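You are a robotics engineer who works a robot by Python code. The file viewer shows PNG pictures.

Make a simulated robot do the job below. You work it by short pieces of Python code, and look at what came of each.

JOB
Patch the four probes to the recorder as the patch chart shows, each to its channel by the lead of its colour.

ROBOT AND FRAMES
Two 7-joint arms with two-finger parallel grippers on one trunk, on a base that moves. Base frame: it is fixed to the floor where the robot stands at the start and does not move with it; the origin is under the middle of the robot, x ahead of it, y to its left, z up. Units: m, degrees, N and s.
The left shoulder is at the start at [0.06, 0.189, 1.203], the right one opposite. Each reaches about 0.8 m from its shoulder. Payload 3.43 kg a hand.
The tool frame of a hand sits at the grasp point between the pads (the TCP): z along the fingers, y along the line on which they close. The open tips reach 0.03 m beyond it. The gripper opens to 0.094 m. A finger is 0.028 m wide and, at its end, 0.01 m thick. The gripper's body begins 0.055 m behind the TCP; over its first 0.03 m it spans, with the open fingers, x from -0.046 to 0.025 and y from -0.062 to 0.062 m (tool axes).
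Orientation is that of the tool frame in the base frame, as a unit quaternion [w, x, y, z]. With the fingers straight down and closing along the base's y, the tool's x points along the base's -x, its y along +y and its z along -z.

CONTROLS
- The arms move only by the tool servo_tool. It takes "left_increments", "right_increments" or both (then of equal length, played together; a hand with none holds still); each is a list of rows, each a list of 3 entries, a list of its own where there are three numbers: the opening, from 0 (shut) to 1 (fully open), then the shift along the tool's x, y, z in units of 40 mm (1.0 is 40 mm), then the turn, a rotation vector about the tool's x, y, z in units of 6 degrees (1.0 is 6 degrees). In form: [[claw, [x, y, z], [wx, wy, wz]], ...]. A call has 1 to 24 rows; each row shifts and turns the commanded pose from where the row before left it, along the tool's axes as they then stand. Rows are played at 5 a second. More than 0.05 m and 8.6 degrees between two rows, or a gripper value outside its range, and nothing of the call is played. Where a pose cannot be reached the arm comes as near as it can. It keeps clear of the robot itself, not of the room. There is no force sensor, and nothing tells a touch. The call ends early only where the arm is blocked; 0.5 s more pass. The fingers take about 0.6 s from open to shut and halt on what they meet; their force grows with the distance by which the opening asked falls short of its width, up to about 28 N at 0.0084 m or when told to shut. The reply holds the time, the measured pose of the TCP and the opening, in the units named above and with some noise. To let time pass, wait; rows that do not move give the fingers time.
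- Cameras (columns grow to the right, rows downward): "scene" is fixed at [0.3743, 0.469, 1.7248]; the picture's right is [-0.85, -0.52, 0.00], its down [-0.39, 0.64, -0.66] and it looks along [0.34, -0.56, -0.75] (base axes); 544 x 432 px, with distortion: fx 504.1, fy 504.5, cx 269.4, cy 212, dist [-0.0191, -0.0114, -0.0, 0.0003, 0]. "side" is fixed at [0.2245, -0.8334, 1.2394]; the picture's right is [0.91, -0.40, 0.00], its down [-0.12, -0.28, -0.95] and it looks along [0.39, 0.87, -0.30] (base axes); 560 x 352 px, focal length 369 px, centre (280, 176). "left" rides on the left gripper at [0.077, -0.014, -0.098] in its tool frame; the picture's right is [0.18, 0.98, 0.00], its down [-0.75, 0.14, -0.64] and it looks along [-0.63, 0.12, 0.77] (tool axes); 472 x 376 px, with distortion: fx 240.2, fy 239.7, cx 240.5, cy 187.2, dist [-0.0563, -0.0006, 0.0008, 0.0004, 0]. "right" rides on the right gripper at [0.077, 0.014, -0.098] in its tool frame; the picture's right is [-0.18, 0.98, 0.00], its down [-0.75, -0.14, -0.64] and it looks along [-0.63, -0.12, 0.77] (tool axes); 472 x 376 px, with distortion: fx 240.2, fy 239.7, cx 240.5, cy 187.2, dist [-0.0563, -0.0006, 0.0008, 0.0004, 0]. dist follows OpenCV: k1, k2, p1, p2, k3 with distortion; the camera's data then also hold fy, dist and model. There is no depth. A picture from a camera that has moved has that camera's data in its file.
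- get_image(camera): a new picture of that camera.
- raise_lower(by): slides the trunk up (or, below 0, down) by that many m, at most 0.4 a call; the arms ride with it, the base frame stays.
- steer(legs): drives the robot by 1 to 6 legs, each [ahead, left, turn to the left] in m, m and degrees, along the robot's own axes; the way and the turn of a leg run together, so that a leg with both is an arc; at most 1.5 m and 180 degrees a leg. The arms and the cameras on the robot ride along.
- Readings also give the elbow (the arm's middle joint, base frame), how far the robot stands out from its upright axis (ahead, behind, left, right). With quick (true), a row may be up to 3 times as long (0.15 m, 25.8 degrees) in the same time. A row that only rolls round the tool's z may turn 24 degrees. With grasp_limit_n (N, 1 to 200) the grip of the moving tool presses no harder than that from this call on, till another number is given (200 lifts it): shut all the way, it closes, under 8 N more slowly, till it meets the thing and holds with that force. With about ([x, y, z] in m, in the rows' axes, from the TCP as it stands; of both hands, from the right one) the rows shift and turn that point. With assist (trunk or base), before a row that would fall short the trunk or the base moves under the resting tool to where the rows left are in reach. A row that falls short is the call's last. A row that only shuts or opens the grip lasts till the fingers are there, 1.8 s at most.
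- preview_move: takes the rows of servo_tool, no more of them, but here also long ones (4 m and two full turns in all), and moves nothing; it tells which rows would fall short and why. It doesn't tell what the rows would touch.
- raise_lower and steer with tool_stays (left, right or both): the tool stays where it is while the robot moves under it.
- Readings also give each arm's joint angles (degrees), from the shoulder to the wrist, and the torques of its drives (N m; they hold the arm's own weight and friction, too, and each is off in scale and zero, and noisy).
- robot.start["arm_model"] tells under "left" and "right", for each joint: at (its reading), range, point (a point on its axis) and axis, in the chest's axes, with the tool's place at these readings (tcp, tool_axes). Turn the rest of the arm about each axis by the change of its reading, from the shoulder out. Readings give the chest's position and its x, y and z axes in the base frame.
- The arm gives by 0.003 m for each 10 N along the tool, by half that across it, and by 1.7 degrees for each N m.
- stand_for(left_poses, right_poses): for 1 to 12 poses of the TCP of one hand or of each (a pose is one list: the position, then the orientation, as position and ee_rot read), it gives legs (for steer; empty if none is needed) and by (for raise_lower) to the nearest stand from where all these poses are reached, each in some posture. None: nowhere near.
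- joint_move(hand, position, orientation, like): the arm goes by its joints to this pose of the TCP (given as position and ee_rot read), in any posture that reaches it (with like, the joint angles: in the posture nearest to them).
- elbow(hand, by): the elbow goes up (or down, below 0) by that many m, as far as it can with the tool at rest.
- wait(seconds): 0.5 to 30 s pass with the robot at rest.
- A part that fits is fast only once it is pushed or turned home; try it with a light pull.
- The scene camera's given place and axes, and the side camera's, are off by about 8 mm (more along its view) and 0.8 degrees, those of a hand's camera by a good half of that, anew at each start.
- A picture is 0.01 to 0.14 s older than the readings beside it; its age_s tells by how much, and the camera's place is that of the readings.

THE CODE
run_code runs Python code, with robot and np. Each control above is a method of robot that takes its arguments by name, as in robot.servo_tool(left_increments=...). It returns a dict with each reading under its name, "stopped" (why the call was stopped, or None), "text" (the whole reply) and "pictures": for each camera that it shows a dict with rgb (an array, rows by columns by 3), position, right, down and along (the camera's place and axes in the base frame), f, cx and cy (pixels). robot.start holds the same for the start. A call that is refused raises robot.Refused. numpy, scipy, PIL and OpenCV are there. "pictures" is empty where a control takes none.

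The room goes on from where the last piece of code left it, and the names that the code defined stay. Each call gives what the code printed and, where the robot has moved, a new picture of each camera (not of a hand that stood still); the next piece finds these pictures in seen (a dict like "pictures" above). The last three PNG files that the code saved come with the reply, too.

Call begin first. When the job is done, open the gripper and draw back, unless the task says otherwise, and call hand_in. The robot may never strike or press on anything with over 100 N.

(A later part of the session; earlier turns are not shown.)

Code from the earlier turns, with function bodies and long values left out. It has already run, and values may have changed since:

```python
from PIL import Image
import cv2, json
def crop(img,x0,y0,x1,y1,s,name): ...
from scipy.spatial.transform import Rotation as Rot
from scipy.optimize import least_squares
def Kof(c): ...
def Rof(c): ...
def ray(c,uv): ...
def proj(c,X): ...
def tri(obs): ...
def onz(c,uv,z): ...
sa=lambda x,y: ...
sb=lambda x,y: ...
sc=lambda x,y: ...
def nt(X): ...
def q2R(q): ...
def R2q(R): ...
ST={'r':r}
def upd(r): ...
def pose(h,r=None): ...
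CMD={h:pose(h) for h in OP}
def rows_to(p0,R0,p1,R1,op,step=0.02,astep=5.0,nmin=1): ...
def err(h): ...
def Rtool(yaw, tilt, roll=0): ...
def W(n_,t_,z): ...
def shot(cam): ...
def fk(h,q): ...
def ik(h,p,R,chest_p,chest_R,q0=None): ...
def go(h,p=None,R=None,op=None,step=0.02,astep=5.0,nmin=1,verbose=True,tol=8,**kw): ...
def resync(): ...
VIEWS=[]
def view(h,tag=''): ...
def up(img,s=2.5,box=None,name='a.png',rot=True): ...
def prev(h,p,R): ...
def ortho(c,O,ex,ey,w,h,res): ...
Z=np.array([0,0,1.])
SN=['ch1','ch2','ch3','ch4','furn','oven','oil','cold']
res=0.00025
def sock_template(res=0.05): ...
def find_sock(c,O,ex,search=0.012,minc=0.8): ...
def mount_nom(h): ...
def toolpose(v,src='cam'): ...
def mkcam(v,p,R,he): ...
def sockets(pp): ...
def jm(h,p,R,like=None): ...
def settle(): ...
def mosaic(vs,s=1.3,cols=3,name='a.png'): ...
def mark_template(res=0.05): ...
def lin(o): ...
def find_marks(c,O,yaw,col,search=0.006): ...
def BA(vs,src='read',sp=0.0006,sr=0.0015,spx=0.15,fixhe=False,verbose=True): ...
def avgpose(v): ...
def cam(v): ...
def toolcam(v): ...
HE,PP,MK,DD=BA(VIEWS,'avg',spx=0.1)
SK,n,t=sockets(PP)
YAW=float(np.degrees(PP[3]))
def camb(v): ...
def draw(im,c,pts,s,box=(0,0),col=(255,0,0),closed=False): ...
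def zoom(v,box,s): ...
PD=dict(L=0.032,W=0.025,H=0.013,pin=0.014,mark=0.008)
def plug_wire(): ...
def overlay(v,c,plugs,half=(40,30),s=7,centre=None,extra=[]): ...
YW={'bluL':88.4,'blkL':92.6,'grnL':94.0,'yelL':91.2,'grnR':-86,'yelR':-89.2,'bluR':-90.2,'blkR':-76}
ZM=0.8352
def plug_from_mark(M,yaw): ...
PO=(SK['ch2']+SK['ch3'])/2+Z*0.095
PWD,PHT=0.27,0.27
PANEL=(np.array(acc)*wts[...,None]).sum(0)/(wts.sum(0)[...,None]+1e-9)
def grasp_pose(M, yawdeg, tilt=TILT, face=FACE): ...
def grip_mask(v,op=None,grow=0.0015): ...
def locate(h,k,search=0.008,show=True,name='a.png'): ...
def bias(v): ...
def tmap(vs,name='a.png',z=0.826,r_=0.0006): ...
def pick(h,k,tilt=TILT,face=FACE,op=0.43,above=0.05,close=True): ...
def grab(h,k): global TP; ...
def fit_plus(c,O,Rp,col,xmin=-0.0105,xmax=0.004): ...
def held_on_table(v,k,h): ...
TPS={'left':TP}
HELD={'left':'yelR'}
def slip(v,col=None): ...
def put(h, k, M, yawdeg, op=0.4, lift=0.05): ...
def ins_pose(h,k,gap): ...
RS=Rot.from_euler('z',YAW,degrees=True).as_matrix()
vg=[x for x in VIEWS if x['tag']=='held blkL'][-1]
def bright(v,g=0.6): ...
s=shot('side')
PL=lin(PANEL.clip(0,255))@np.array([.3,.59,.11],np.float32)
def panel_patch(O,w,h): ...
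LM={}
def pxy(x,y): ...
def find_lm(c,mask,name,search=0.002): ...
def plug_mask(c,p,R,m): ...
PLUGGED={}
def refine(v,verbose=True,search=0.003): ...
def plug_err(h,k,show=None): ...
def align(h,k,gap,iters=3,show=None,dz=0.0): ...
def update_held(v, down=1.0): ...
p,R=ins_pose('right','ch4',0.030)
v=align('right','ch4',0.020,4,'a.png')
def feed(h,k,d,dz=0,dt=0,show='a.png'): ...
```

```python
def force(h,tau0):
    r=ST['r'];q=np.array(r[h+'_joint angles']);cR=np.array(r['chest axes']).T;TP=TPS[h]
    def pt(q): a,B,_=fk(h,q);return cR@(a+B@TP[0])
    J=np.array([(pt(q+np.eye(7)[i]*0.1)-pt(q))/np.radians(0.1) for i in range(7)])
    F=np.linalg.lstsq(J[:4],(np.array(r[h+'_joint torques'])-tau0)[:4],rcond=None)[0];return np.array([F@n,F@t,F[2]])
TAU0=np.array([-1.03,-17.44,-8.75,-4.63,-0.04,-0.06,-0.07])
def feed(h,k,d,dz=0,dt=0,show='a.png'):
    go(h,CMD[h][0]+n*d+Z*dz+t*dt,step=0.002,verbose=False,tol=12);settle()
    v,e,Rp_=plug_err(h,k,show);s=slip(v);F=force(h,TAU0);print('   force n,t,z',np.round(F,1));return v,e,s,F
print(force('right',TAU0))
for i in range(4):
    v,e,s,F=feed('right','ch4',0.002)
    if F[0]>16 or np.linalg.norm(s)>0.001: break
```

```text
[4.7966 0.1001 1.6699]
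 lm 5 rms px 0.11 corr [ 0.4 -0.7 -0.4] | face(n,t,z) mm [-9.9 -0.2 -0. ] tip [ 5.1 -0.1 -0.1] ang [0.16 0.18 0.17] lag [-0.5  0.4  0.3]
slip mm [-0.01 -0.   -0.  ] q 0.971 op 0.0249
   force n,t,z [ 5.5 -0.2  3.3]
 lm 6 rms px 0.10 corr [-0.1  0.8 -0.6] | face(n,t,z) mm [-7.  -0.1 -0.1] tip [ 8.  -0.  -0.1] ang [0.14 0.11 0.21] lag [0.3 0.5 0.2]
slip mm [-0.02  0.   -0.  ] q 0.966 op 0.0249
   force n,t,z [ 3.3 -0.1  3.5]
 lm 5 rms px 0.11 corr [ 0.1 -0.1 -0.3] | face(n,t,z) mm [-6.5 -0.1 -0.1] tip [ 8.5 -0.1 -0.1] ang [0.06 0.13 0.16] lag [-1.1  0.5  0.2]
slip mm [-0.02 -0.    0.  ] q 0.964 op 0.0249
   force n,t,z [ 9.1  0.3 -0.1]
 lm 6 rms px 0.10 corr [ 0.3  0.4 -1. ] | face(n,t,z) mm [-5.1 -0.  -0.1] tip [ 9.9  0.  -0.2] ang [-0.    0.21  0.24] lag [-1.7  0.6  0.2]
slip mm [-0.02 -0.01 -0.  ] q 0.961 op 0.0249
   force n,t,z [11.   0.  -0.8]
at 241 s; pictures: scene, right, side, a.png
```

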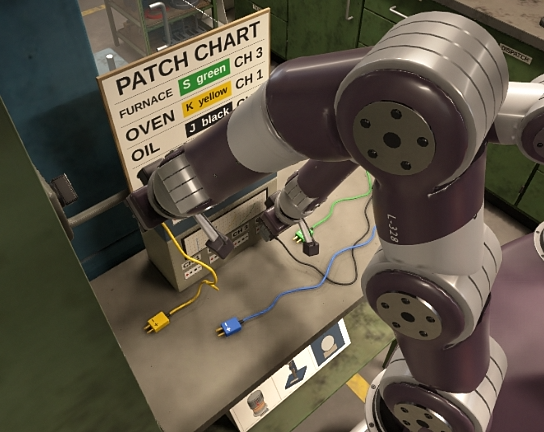

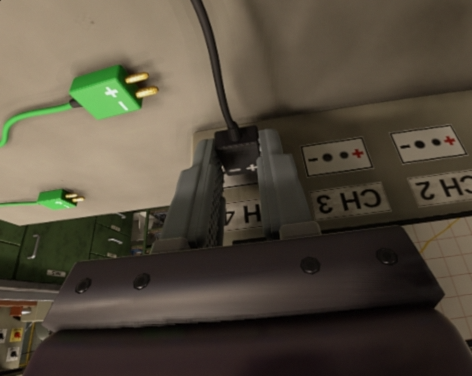

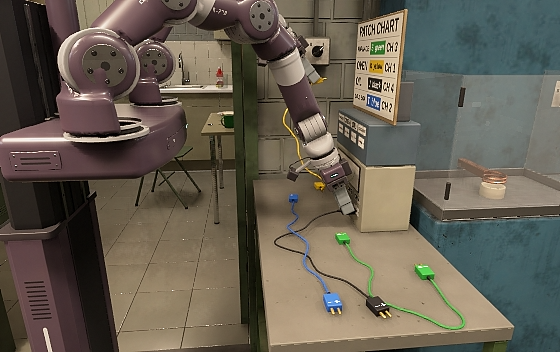

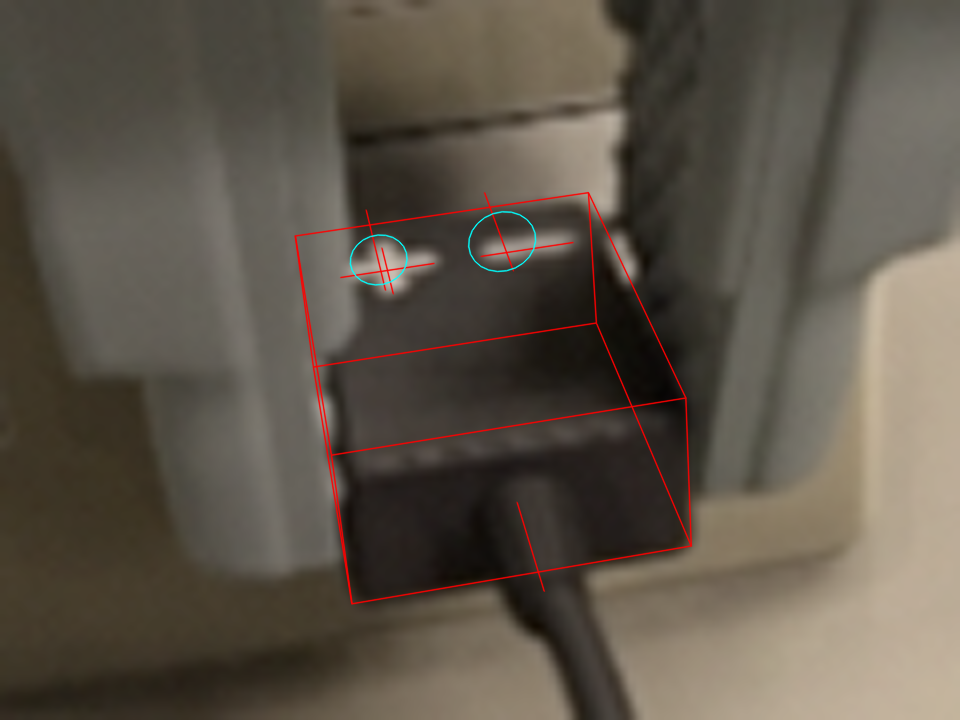

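```python
for i in range(5):
    v,e,s,F=feed('right','ch4',0.002 if e@n<-0.002 else 0.0012)
    if F[0]>20 or np.linalg.norm(s)>0.001: break
```

```text
lm 6 rms px 0.11 corr [0.3 0.  0.2] | face(n,t,z) mm [-4.4  0.  -0.1] tip [10.6  0.1 -0.2] ang [-0.01  0.32  0.23] lag [-3.   0.6  0.3]
slip mm [-0.03 -0.01 -0.  ] q 0.96 op 0.0249
   force n,t,z [14.7 -0.2 -3.4]
 lm 6 rms px 0.12 corr [ 0.6 -0.3 -0.4] | face(n,t,z) mm [-0.9 -0.1 -0.2] tip [14.1 -0.1 -0.2] ang [0.07 0.23 0.25] lag [-1.5  0.4  0.2]
slip mm [-0.04 -0.01  0.  ] q 0.951 op 0.0249
   force n,t,z [10.7 -1.1  0.3]
 lm 6 rms px 0.10 corr [-0.1 -0.1 -1.4] | face(n,t,z) mm [-0.1 -0.  -0.2] tip [14.9  0.  -0.3] ang [0.   0.27 0.23] lag [-1.9  0.6  0.2]
slip mm [-0.05 -0.02 -0.  ] q 0.95 op 0.0249
   force n,t,z [14.1  0.5 -3.1]
 lm 6 rms px 0.12 corr [-0.1 -0.1 -1.5] | face(n,t,z) mm [-0.1  0.  -0.3] tip [14.9  0.1 -0.3] ang [0.01 0.3  0.23] lag [-3.   0.6  0.2]
slip mm [-0.05 -0.02 -0.  ] q 0.949 op 0.0249
   force n,t,z [14.9  0.8 -3.1]
 lm 6 rms px 0.12 corr [ 0.1  0.4 -0.4] | face(n,t,z) mm [-0.1 -0.  -0.2] tip [14.9  0.  -0.3] ang [0.01 0.44 0.13] lag [-4.2  0.6  0.3]
slip mm [-0.05 -0.02  0.  ] q 0.951 op 0.0249
   force n,t,z [19.8  0.6 -4.2]
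at 246 s; pictures: scene, right, side, a.png
```

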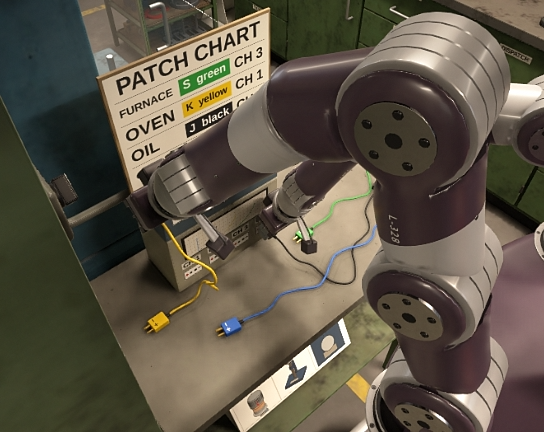

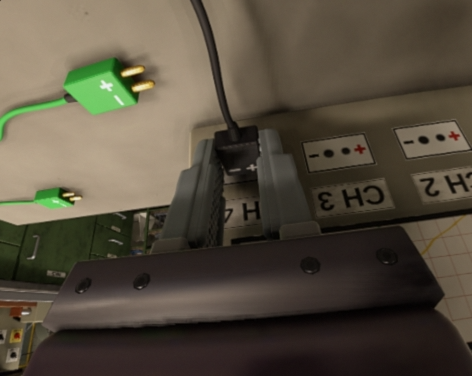

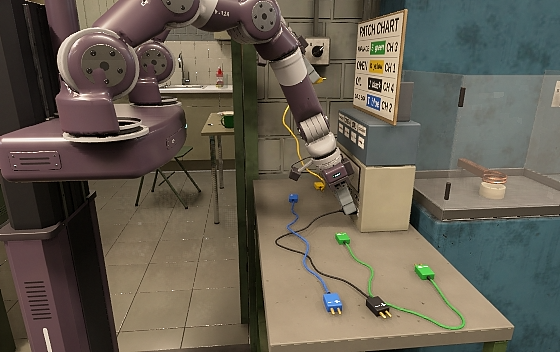

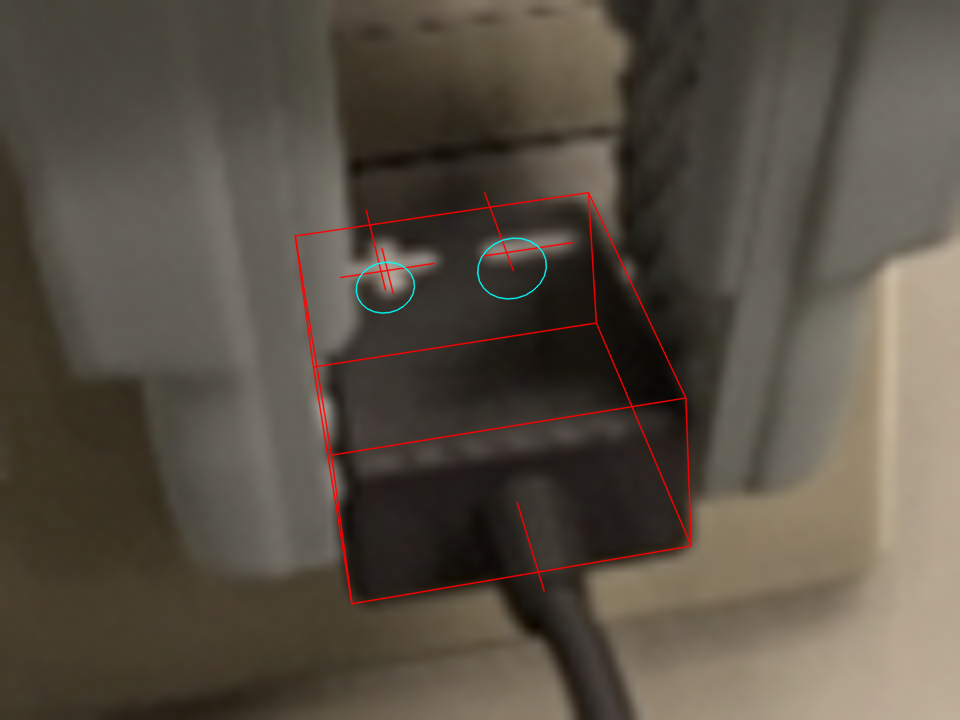

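```python
feed('right','ch4',-0.0052)
feed('right','ch4',-0.0012)
v,e,s,F=feed('right','ch4',0.0014)
def release(h,k,back=0.045):
    go(h,op=0.38,nmin=3,verbose=False);PLUGGED[k]=HELD.pop(h)
    p,R=CMD[h];go(h,p+Z*0.02-n*0.008,step=0.005,verbose=False);go(h,CMD[h][0]+Z*0.02-n*0.025,step=0.01);settle()
    return check(h,k)
def check(h,k,name='a.png'):
    v=view(h,'check '+k);refine(v);c=camb(v);M0=SK[k]+RS@np.array([-PD['mark'],0,PD['markz']])
    f=find_marks(c,M0,np.radians(YAW),PLUGGED[k][:3],0.005)
    print(k,PLUGGED[k],'marks off home (mm)',None if f is None else (np.round(nt(f[4]-M0)*1000,2),round(f[1],2),round(np.degrees(f[3])-YAW,1)))
    if name: Image.fromarray(overlay(bright(v,0.8),c,[(SK[k],RS)],(60,45),8)).save(name)
    return v
if abs(e@n)<0.0006: v=release('right','ch4')
```

```text
lm 6 rms px 0.11 corr [ 0.1 -0.5 -0.9] | face(n,t,z) mm [-0.1  0.  -0.3] tip [14.9  0.  -0.3] ang [0.14 0.12 0.18] lag [0.9 0.6 0. ]
slip mm [-0.05 -0.02 -0.  ] q 0.951 op 0.0249
   force n,t,z [ 3.7 -2.6  2.2]
 lm 6 rms px 0.14 corr [-0.1  0.4 -0.6] | face(n,t,z) mm [-0.3 -0.1 -0.2] tip [14.7 -0.  -0.1] ang [ 0.06 -0.11  0.08] lag [1.8 0.6 0. ]
slip mm [-0.06 -0.03  0.  ] q 0.949 op 0.0249
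   force n,t,z [ 0.5 -1.6  2.5]
 lm 6 rms px 0.12 corr [-0.1  0.4 -0.5] | face(n,t,z) mm [-0.3 -0.1 -0.1] tip [14.7 -0.1 -0.1] ang [ 0.06 -0.13  0.08] lag [0.3 0.6 0.1]
slip mm [-0.06 -0.02 -0.  ] q 0.949 op 0.0249
   force n,t,z [ 0.9 -0.7  1. ]
right t=252.9 err mm [ 1.1 -0.7  0.9] deg [-0.24  0.04  0.16] op 0.036 q [-30.0, 34.2, 45.6, 73.0, 110.6, -13.1, -83.7]
 lm 10 rms px 0.12 corr [ 0.1  0.3 -0.3] ch4 blkL marks off home (mm) (array([-0.4, -0.4,  0. ]), np.float64(0.96), np.float64(0.4))
at 253 s; pictures: scene, right, side, a.png
```

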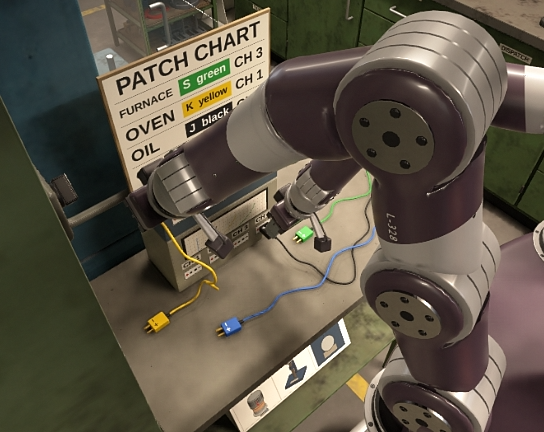

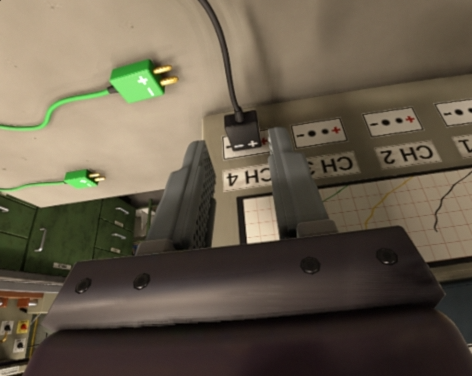

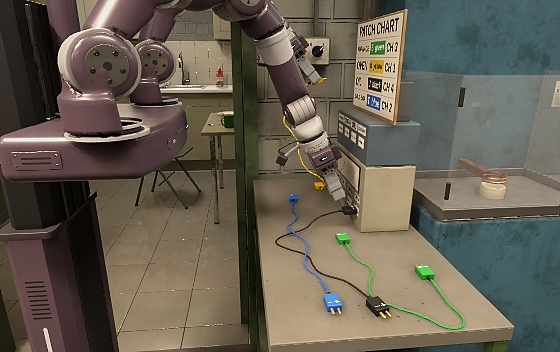

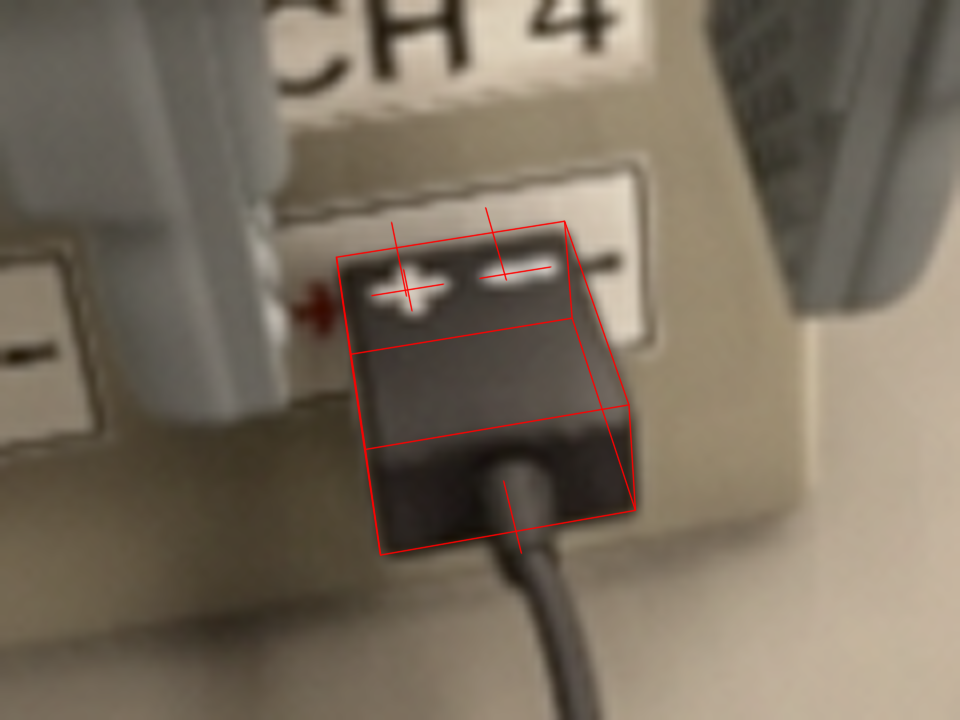

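```python
go('right',W(0.64,0.20,0.95),Rtool(YAW+50,22),op=0.43,astep=6)
go('right',W(0.62,0.27,0.94),Rtool(YAW+85,22),astep=6);settle()
v,f=locate('right','bluL',search=0.015)
if f is not None: v=pick('right','bluL',above=0.04)
```

```text
right t=255.7 err mm [ 1.8  1.2 -1.1] deg [-0.18  0.01 -0.07] op 0.041 q [-34.0, 52.8, 2.3, 102.9, 83.2, 5.9, -98.1]
right t=257.3 err mm [1.8 0.3 0.5] deg [-0.26  0.12  0.03] op 0.041 q [-37.8, 63.7, -7.0, 93.2, 48.0, 21.5, -91.0]
bluL [0.6232 0.318  0.8352] moved [ 0.5 -3.2  0. ] yaw 79.2 q 0.968 scale 1.018
right t=259.0 err mm [ 1.4 -0.7 -1.1] deg [-0.01  0.15  0.21] op 0.041 q [-40.3, 69.8, -3.9, 87.1, 65.3, 17.0, -100.7]
bluL [0.6231 0.3164 0.8352] moved [-0.1 -1.6  0. ] yaw 79.6 q 0.95 scale 0.991
bluL [0.6236 0.3188 0.8352] moved [0.4 2.3 0. ] yaw 78.7 q 0.961 scale 1.013
bluL [0.6231 0.3176 0.8352] moved [-0.5 -1.1  0. ] yaw 79.5 q 0.957 scale 1.011
tool-goal [-0.4  0.7 -0.2] [-0.03 -0.05  0.1 ]
right t=264.6 err mm [ 2.1  1.1 -0.6] deg [-0.12  0.2   0.02] op 0.0247 q [-40.5, 74.9, -1.3, 81.4, 72.4, 16.0, -107.4]
plug in tool [-14.18   0.15  36.7 ] [179.96 -24.86 180.  ] face ahead 28.3 tool z 0.8557 q 0.95
at 265 s; pictures: scene, right, side, a.png
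```

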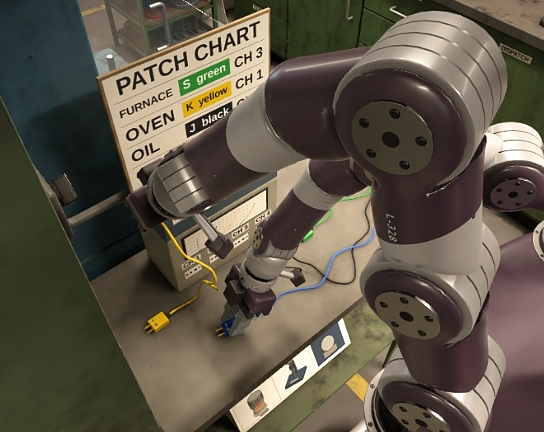

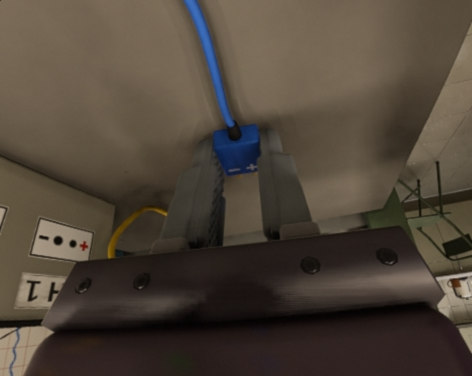

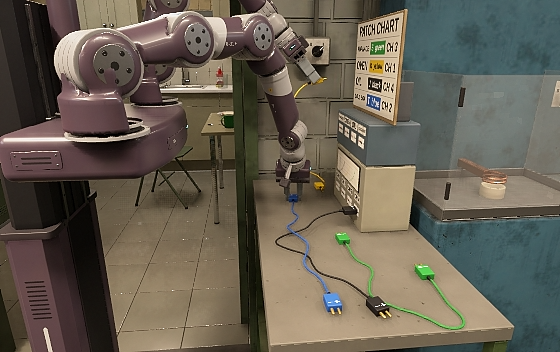

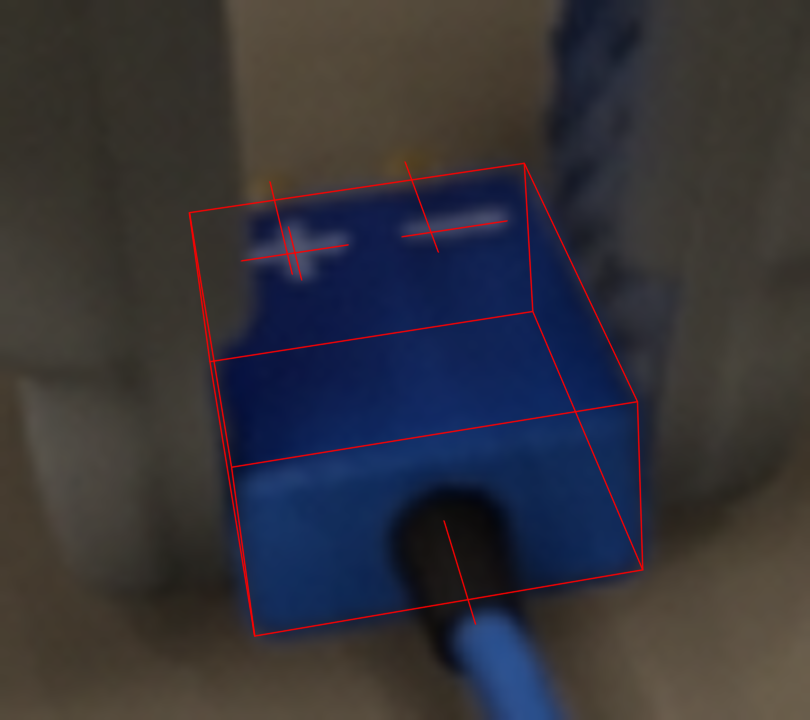

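```python
go('right',CMD['right'][0]+Z*0.035,step=0.008);settle();v=view('right');slip(v)
go('right',W(0.655,0.265,0.905),Rtool(YAW+35,25),step=0.012,astep=4)
p,R=ins_pose('right','ch2',0.032)
go('right',p,R,step=0.01,astep=4);settle();v=view('right');update_held(v,0.85)
v=align('right','ch2',0.020,4,'a.png')
```

```text
right t=266.5 err mm [1.3 1.  1.3] deg [-0.12  0.2   0.02] op 0.0247 q [-40.5, 69.8, -2.5, 85.9, 66.8, 16.6, -101.6]
slip mm [0.02 0.   0.  ] q 0.924 op 0.0247
right t=269.6 err mm [1.2 0.4 0.3] deg [-0.04 -0.01  0.23] op 0.0247 q [-42.2, 67.2, -3.8, 91.4, 94.0, -3.0, -87.7]
right t=271.9 err mm [1.2 0.9 0.3] deg [-0.12 -0.15  0.11] op 0.0247 q [-42.7, 75.9, -10.3, 83.0, 125.4, -20.6, -87.4]
slip mm [ 0.06  0.15 -0.  ] q 0.947 op 0.0247
 plug moved [0.01 0.15 0.03]
 lm 4 rms px 0.03 corr [ 0.1  0.4 -0. ] | face(n,t,z) mm [-31.4   0.9   0.3] tip [-16.4   1.    0.3] ang [-0.03 -0.12  0.17] lag [0.5 0.7 0.2]
 lm 3 rms px 0.03 corr [-0.1  0.8 -0.3] | face(n,t,z) mm [-19.9   0.6  -0.2] tip [-4.9  0.5 -0.2] ang [-0.11 -0.05 -0.34] lag [ 0.5  1.5 -0. ]
 lm 3 rms px 0.02 corr [-0.7 -1.1 -0.2] | face(n,t,z) mm [-19.   -0.3   0.4] tip [-4.  -0.3  0.4] ang [-0.17  0.02  0.18] lag [1.6 1.2 0.4]
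 lm 3 rms px 0.01 corr [ 0.3 -0.  -0.3] | face(n,t,z) mm [-20.   -0.2   0.3] tip [-5.  -0.1  0.3] ang [-0.13  0.01  0.21] lag [1.6 0.9 0.7]
at 276 s; pictures: scene, right, side, a.png
```

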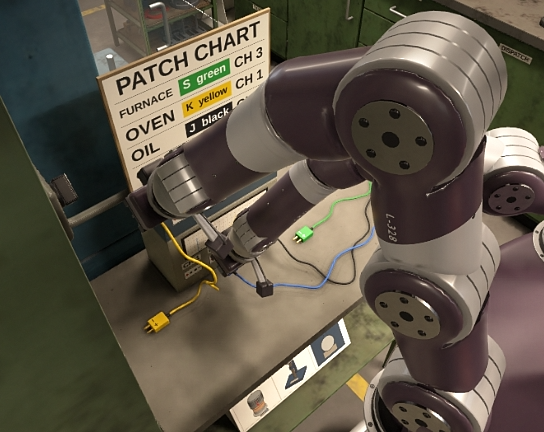

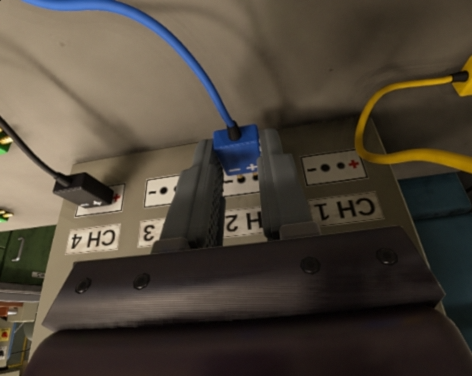

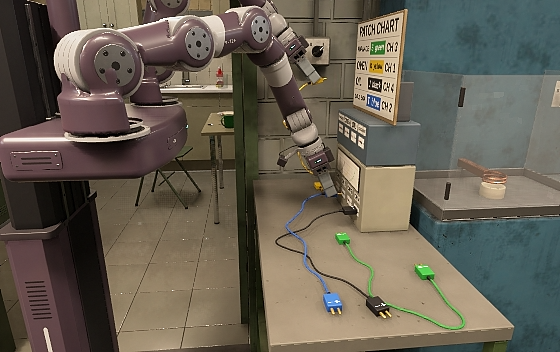

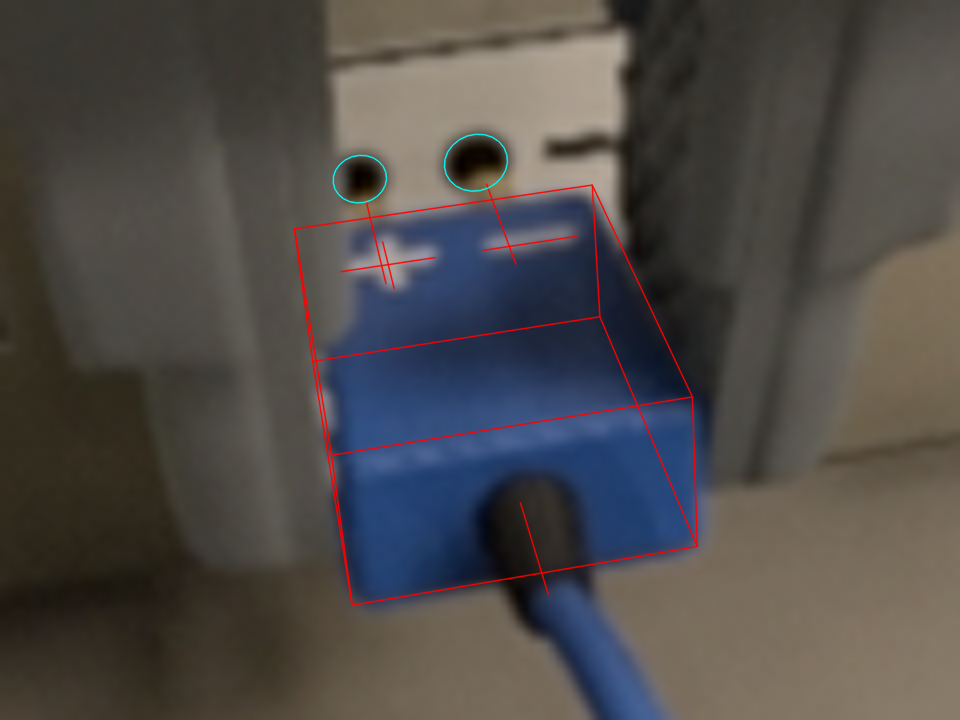

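```python
def tau_now(h,N=2):
    return np.mean([upd(robot.wait(seconds=0.5))[h+'_joint torques'] for i in range(N)],0)
def insert(h,k,fmax=19):
    global TAU0,LAG0
    go(h,CMD[h][0]+n*0.003,step=0.002,verbose=False);TAU0=tau_now(h)
    v,e,Rp_=plug_err(h,k);LAG0=(v['pb']-CMD[h][0])@n
    dz,dt=-0.7*e[2],-0.7*e@t;last=e@n
    for i in range(16):
        g=-e@n;d=0.003 if g>0.009 else 0.002 if g>0.002 else 0.0013
        v,e,s,F=feed(h,k,d,dz,dt);dz=dt=0
        over=LAG0-(v['pb']-CMD[h][0])@n
        if np.linalg.norm(s)>0.001: print('SLIP');return v,e,over,False
        if -e@n>0.012 and (F[0]>9 or over>0.003): print('BLOCKED AT MOUTH');return v,e,over,False
        if (F[0]>fmax or over>0.0058) and e@n-last<0.0005: print('STOPS at gap %.1f mm, over %.1f'%(-e@n*1000,over*1000));return v,e,over,True
        last=e@n
    return v,e,over,False
v,e,over,ok=insert('right','ch2')
```

```text
lm 3 rms px 0.02 corr [-0.7 -0.1  0.3] | face(n,t,z) mm [-17.   -0.   -0.3] tip [-2.   0.  -0.3] ang [0.46 0.13 0.21] lag [1.7 0.8 0.2]
 lm 3 rms px 0.02 corr [ 0.1  0.7 -0.6] | face(n,t,z) mm [-14.5   0.1  -0.4] tip [ 0.5  0.2 -0.4] ang [0.48 0.2  0.24] lag [ 1.2  0.9 -0.1]
slip mm [ 0.   -0.04  0.  ] q 0.946 op 0.0247
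   force n,t,z [ 2.3  1.3 -1.7]
 lm 4 rms px 0.08 corr [-0.5  1.3 -0.1] | face(n,t,z) mm [-12.    0.2   0.5] tip [3.  0.2 0.5] ang [0.44 0.14 0.21] lag [0.7 1.  0.8]
slip mm [-0.02 -0.03 -0.  ] q 0.931 op 0.0247
   force n,t,z [ 4.4  1.5 -3.2]
 lm 4 rms px 0.04 corr [-0.1 -0.  -0.1] | face(n,t,z) mm [-9.9 -0.2  0.6] tip [ 5.1 -0.2  0.5] ang [0.48 0.31 0.31] lag [-0.2  0.5  1. ]
slip mm [-0.04 -0.04 -0.  ] q 0.931 op 0.0247
   force n,t,z [ 6.2  0.1 -1.6]
 lm 4 rms px 0.03 corr [-0.6 -0.5  0.1] | face(n,t,z) mm [-7.3 -0.2  0.6] tip [ 7.7 -0.1  0.5] ang [0.46 0.34 0.33] lag [-0.6  0.5  1. ]
slip mm [-0.04 -0.04 -0.  ] q 0.921 op 0.0247
   force n,t,z [ 8.8 -0.  -3.1]
 lm 5 rms px 0.07 corr [-0.5  0.3 -0.1] | face(n,t,z) mm [-6.3 -0.1  0.6] tip [8.7 0.  0.5] ang [0.31 0.35 0.23] lag [-1.6  0.8  1. ]
slip mm [-0.04 -0.04  0.  ] q 0.919 op 0.0247
   force n,t,z [12.   2.1 -4.5]
 lm 5 rms px 0.08 corr [-0.5  0.2 -0. ] | face(n,t,z) mm [-5.1 -0.   0.6] tip [9.9 0.  0.5] ang [0.2  0.32 0.21] lag [-2.4  0.9  0.9]
slip mm [-0.04 -0.04 -0.  ] q 0.915 op 0.0247
   force n,t,z [14.3 -0.1 -3. ]
 lm 5 rms px 0.06 corr [-0.4  0.2  0.1] | face(n,t,z) mm [-2.7  0.   0.6] tip [12.3  0.   0.5] ang [0.21 0.38 0.07] lag [-1.9  1.   1. ]
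slip mm [-0.04 -0.07 -0.  ] q 0.91 op 0.0247
   force n,t,z [13.3  2.7 -3.5]
 lm 5 rms px 0.09 corr [-0.6 -0.8 -0.2] | face(n,t,z) mm [-1.   0.1  0.5] tip [14.   0.2  0.5] ang [0.14 0.26 0.05] lag [-2.3  1.2  0.9]
slip mm [-0.06 -0.07 -0.  ] q 0.895 op 0.0247
   force n,t,z [14.8  3.1 -4.7]
 lm 5 rms px 0.08 corr [-0.7 -0.8 -0.2] | face(n,t,z) mm [-0.9  0.1  0.6] tip [14.1  0.1  0.5] ang [0.17 0.31 0.08] lag [-3.5  1.1  1. ]
slip mm [-0.04 -0.08 -0.  ] q 0.901 op 0.0247
   force n,t,z [18.1  2.6 -5. ]
 lm 5 rms px 0.08 corr [-0.5  0.1 -0.3] | face(n,t,z) mm [-0.8  0.1  0.6] tip [14.2  0.1  0.5] ang [0.21 0.46 0.04] lag [-4.6  1.2  1. ]
slip mm [-0.06 -0.07 -0.  ] q 0.895 op 0.0247
   force n,t,z [19.5 -0.  -3.4]
STOPS at gap 0.8 mm, over 6.3
at 288 s; pictures: scene, right, side, a.png
```

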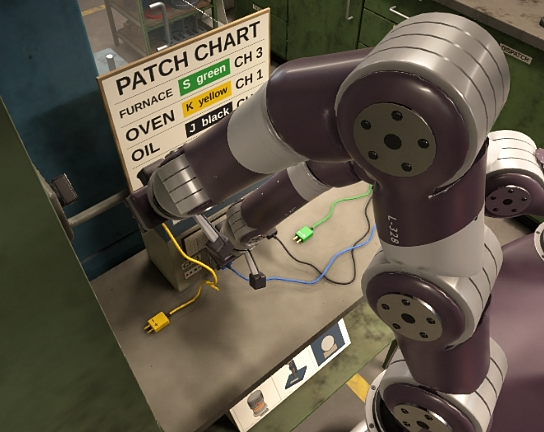

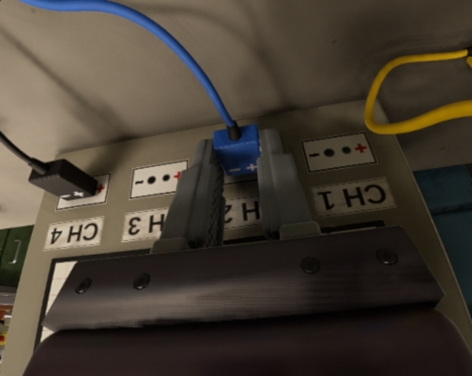

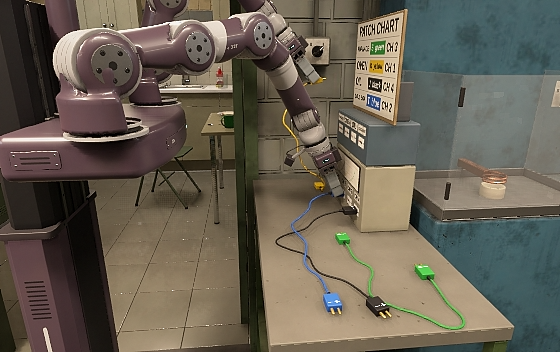

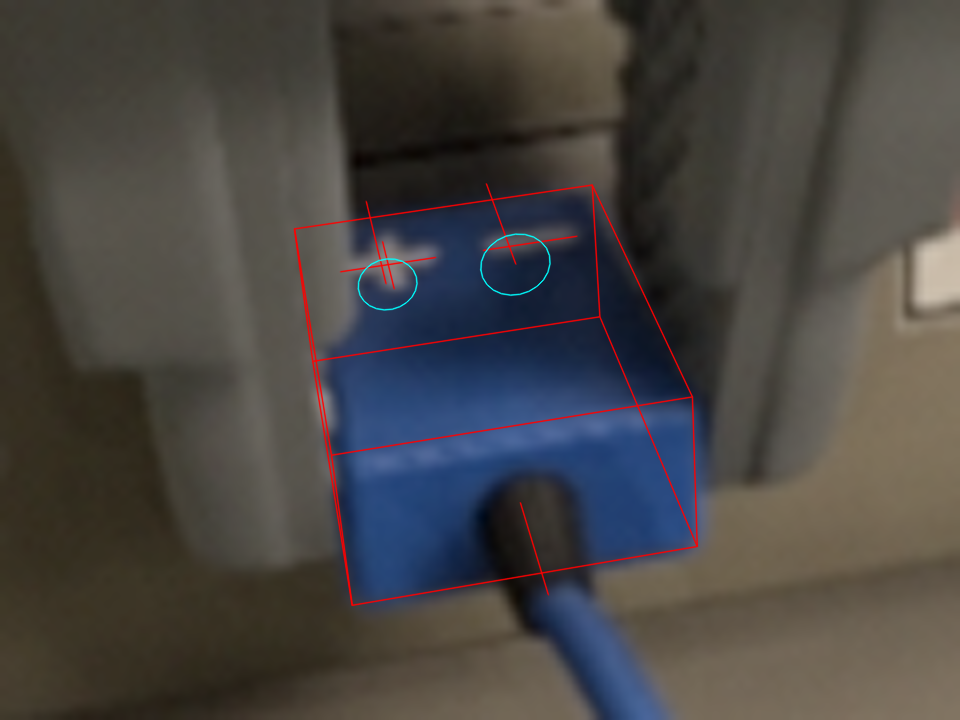

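```python
def finish(h,k,over,pull=0.0016):
    v0,e0,_=plug_err(h,k)
    v,e,s,F=feed(h,k,-over-pull);print(' pull moved it %.2f mm'%((e0-e)@n*1000))
    v,e,s,F=feed(h,k,pull+0.005);print(' after press %.2f mm'%((e0-e)@n*1000))
    go(h,CMD[h][0]-n*0.0042,step=0.002,verbose=False);settle()
    return release(h,k)
v=finish('right','ch2',over)
```

```text
lm 5 rms px 0.08 corr [-0.5  0.1 -0.3] | face(n,t,z) mm [-0.8  0.1  0.6] tip [14.2  0.1  0.5] ang [0.21 0.46 0.04] lag [-4.6  1.2  1. ]
 lm 4 rms px 0.05 corr [-0.3 -0.7 -0.2] | face(n,t,z) mm [-0.9  0.   0.5] tip [14.1  0.1  0.6] ang [ 0.33 -0.24  0.19] lag [2.9 0.9 0.6]
slip mm [-0.07 -0.08  0.  ] q 0.892 op 0.0247
   force n,t,z [-3.3  0.5 -0.2]
 pull moved it 0.08 mm
 lm 4 rms px 0.07 corr [-0.4  0.1 -0.3] | face(n,t,z) mm [-0.8  0.1  0.5] tip [14.2  0.1  0.4] ang [0.22 0.33 0.12] lag [-3.4  1.1  0.9]
slip mm [-0.08 -0.08 -0.  ] q 0.89 op 0.0247
   force n,t,z [16.1  0.6 -4.8]
 after press -0.04 mm
right t=295.6 err mm [ 0.8  0.7 -0.2] deg [-0.14 -0.21  0.32] op 0.0357 q [-42.6, 69.4, -9.7, 86.9, 130.2, -21.6, -92.5]
 lm 8 rms px 0.23 corr [ 0.1  0.8 -0.2] ch2 bluL marks off home (mm) (array([-0.3, -0.3,  0. ]), np.float64(0.95), np.float64(0.3))
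at 296 s; pictures: scene, right, side, a.png
```

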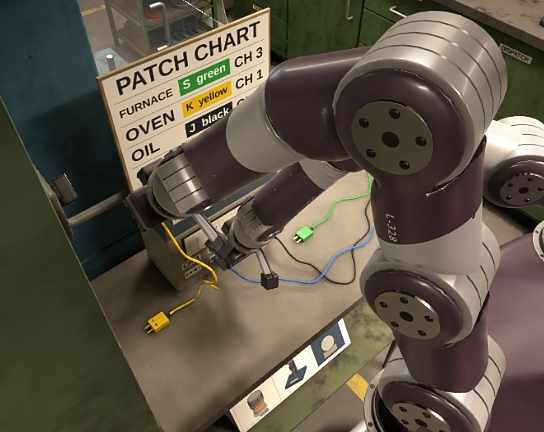

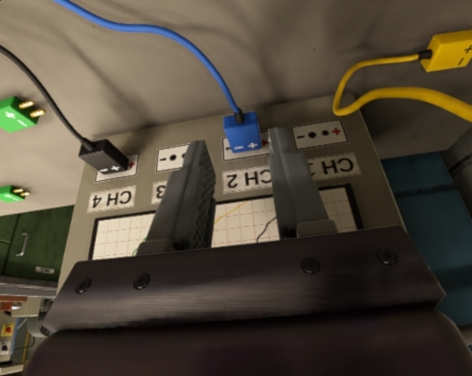

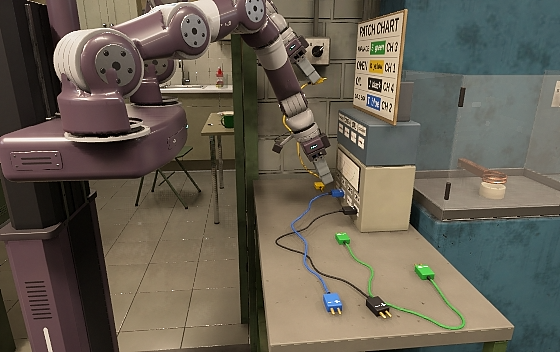

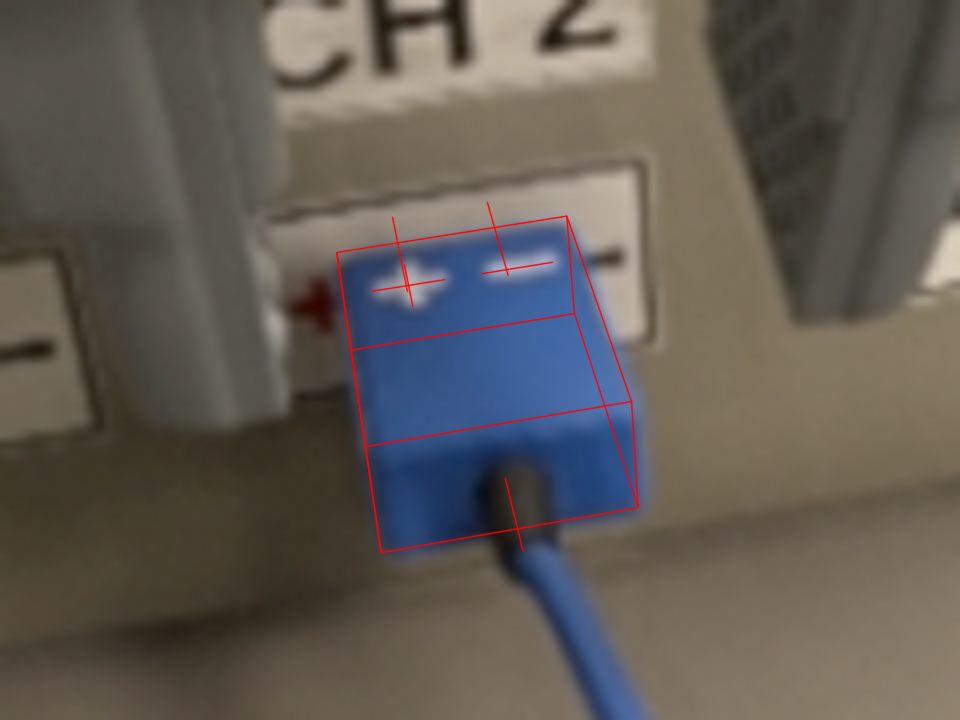

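```python
MK['grnL']=W(0.694,0.050,ZM);YW['grnL']=97
go('right',W(0.65,0.10,0.96),Rtool(YAW+30,22),op=0.43,astep=6)
go('right',W(0.68,0.0,0.93),Rtool(YAW+95,22),astep=6);settle()
v,f=locate('right','grnL',search=0.018)
if f is not None: v=pick('right','grnL',above=0.04,face=0.0305)
```

```text
right t=298.7 err mm [ 0.7 -0.5  0.4] deg [ 0.07 -0.25 -0.15] op 0.041 q [-24.1, 22.3, 49.4, 84.4, 50.6, 2.9, -56.0]
right t=302.2 err mm [ 2.  -0.9 -0.1] deg [-0.02 -0.12  0.02] op 0.041 q [-1.5, 31.4, 62.7, 47.0, 32.0, 44.9, -117.8]
grnL [0.7005 0.0481 0.8352] moved [ 6.5 -1.9  0. ] yaw 93.0 q 0.981 scale 1.024
right t=304.0 err mm [ 2.4 -0.8  0.9] deg [-0.22 -0.16 -0.24] op 0.041 q [-3.5, 43.0, 58.3, 39.5, 36.6, 44.9, -117.0]
grnL [0.7007 0.0487 0.8352] moved [0.2 0.6 0. ] yaw 92.4 q 0.964 scale 1.023
grnL [0.7004 0.05   0.8352] moved [-0.3  1.3  0. ] yaw 91.9 q 0.967 scale 1.016
grnL [0.7    0.0495 0.8352] moved [-0.4 -0.5  0. ] yaw 92.3 q 0.976 scale 0.991
tool-goal [ 0.   1.1 -0.7] [ 0.13 -0.37 -0.17]
right t=309.5 err mm [1.6 0.7 0.2] deg [ 0.24 -0.28  0.05] op 0.025 q [-3.6, 50.6, 57.4, 35.4, 39.0, 42.4, -118.9]
plug in tool [-14.71   0.08  36.81] [-179.82  -25.2  -180.  ] face ahead 29.0 tool z 0.8554 q 0.955
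at 310 s; pictures: scene, right, side, a.png
```

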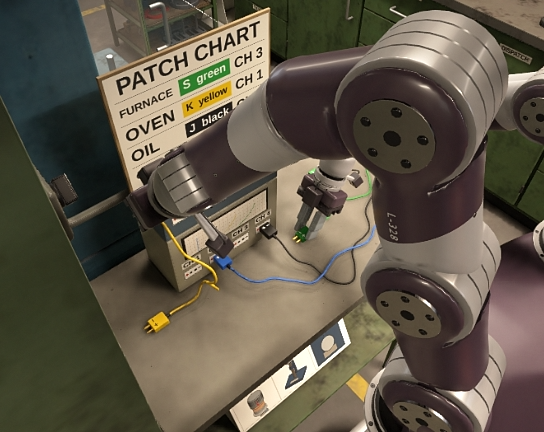

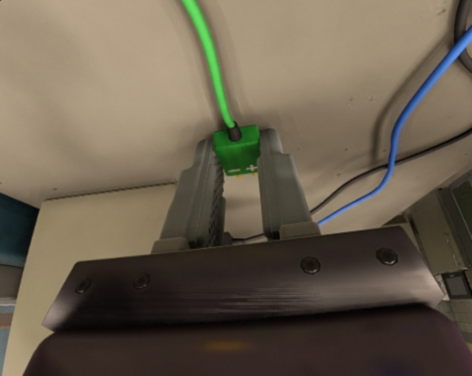

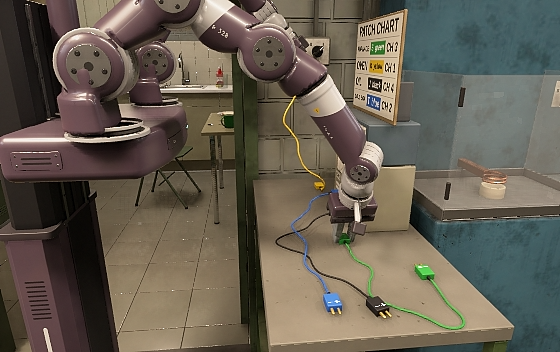

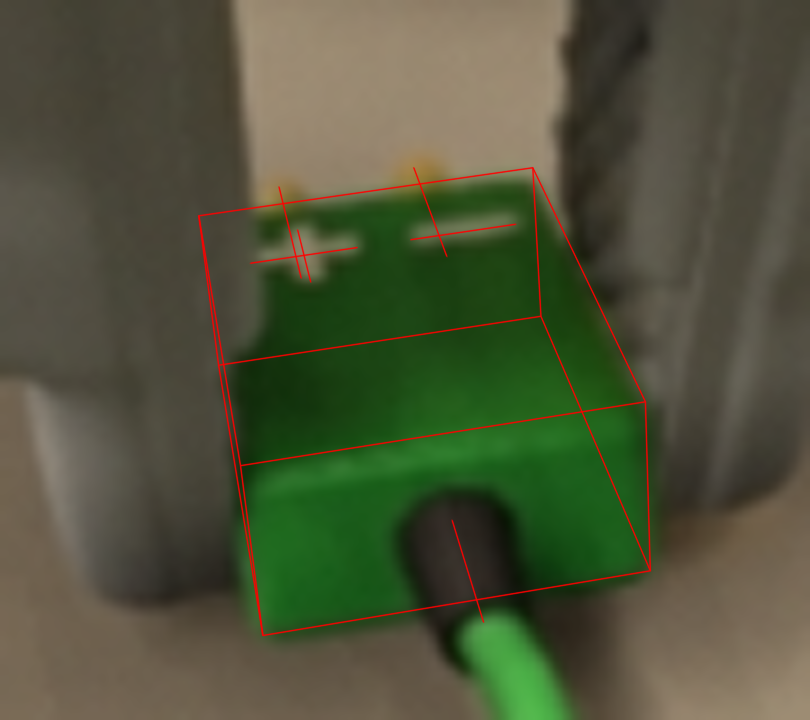

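```python
go('right',CMD['right'][0]+Z*0.04,step=0.008);settle();v=view('right');slip(v)
go('right',W(0.665,0.05,0.93),Rtool(YAW+70,25),step=0.012,astep=4)
go('right',W(0.675,0.16,0.93),Rtool(YAW+15,25),step=0.012,astep=4)
p,R=ins_pose('right','ch3',0.030)
go('right',p+Z*0.02,R,step=0.01,astep=4)
go('right',p,R,step=0.007);settle();v=view('right');update_held(v,0.85)
v=align('right','ch3',0.020,4,'a.png')
```

```text
right t=311.5 err mm [2.3 0.1 0.7] deg [ 0.15 -0.35  0.03] op 0.025 q [-3.7, 42.5, 58.9, 39.9, 37.6, 44.0, -116.9]
slip mm [ 0.02  0.   -0.  ] q 0.939 op 0.025
right t=313.6 err mm [0.4 0.3 1. ] deg [-0.01 -0.2   0.02] op 0.025 q [-8.5, 20.6, 72.0, 55.1, 50.2, 28.8, -105.4]
right t=317.0 err mm [0.7 1.1 1.3] deg [-0.07  0.04  0.2 ] op 0.025 q [-33.6, 45.1, 24.9, 87.7, 78.4, -7.9, -61.6]
right t=318.8 err mm [1.8 0.4 0.4] deg [ 0.2  -0.12 -0.11] op 0.025 q [-36.8, 61.1, 4.9, 88.8, 105.8, -15.5, -72.2]
right t=320.0 err mm [1.5 0.2 0.6] deg [ 0.2  -0.12 -0.11] op 0.025 q [-36.9, 63.4, 6.8, 85.8, 101.9, -15.2, -68.1]
slip mm [-0.04  0.13  0.  ] q 0.948 op 0.025
 plug moved [-0.01  0.13 -0.02]
 lm 4 rms px 0.62 corr [-0.1  0.3 -0.6] | face(n,t,z) mm [-28.9   0.8   0.3] tip [-13.9   0.8   0.3] ang [ 0.09  0.   -0.14] lag [1.1 0.7 0.3]
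 lm 3 rms px 0.08 corr [-0.5 -0.7 -0.6] | face(n,t,z) mm [-20.5  -0.5   0.5] tip [-5.5 -0.5  0.5] ang [ 0.18 -0.03 -0.12] lag [0.6 0.2 0.8]
 lm 2 rms px 0.04 corr [-0.1  0.4 -0.7] | face(n,t,z) mm [-19.5  -0.2  -0.2] tip [-4.5 -0.1 -0.1] ang [-0.11 -0.23  0.27] lag [ 1.  -0.1  0.5]
at 323 s; pictures: scene, right, side, a.png
```

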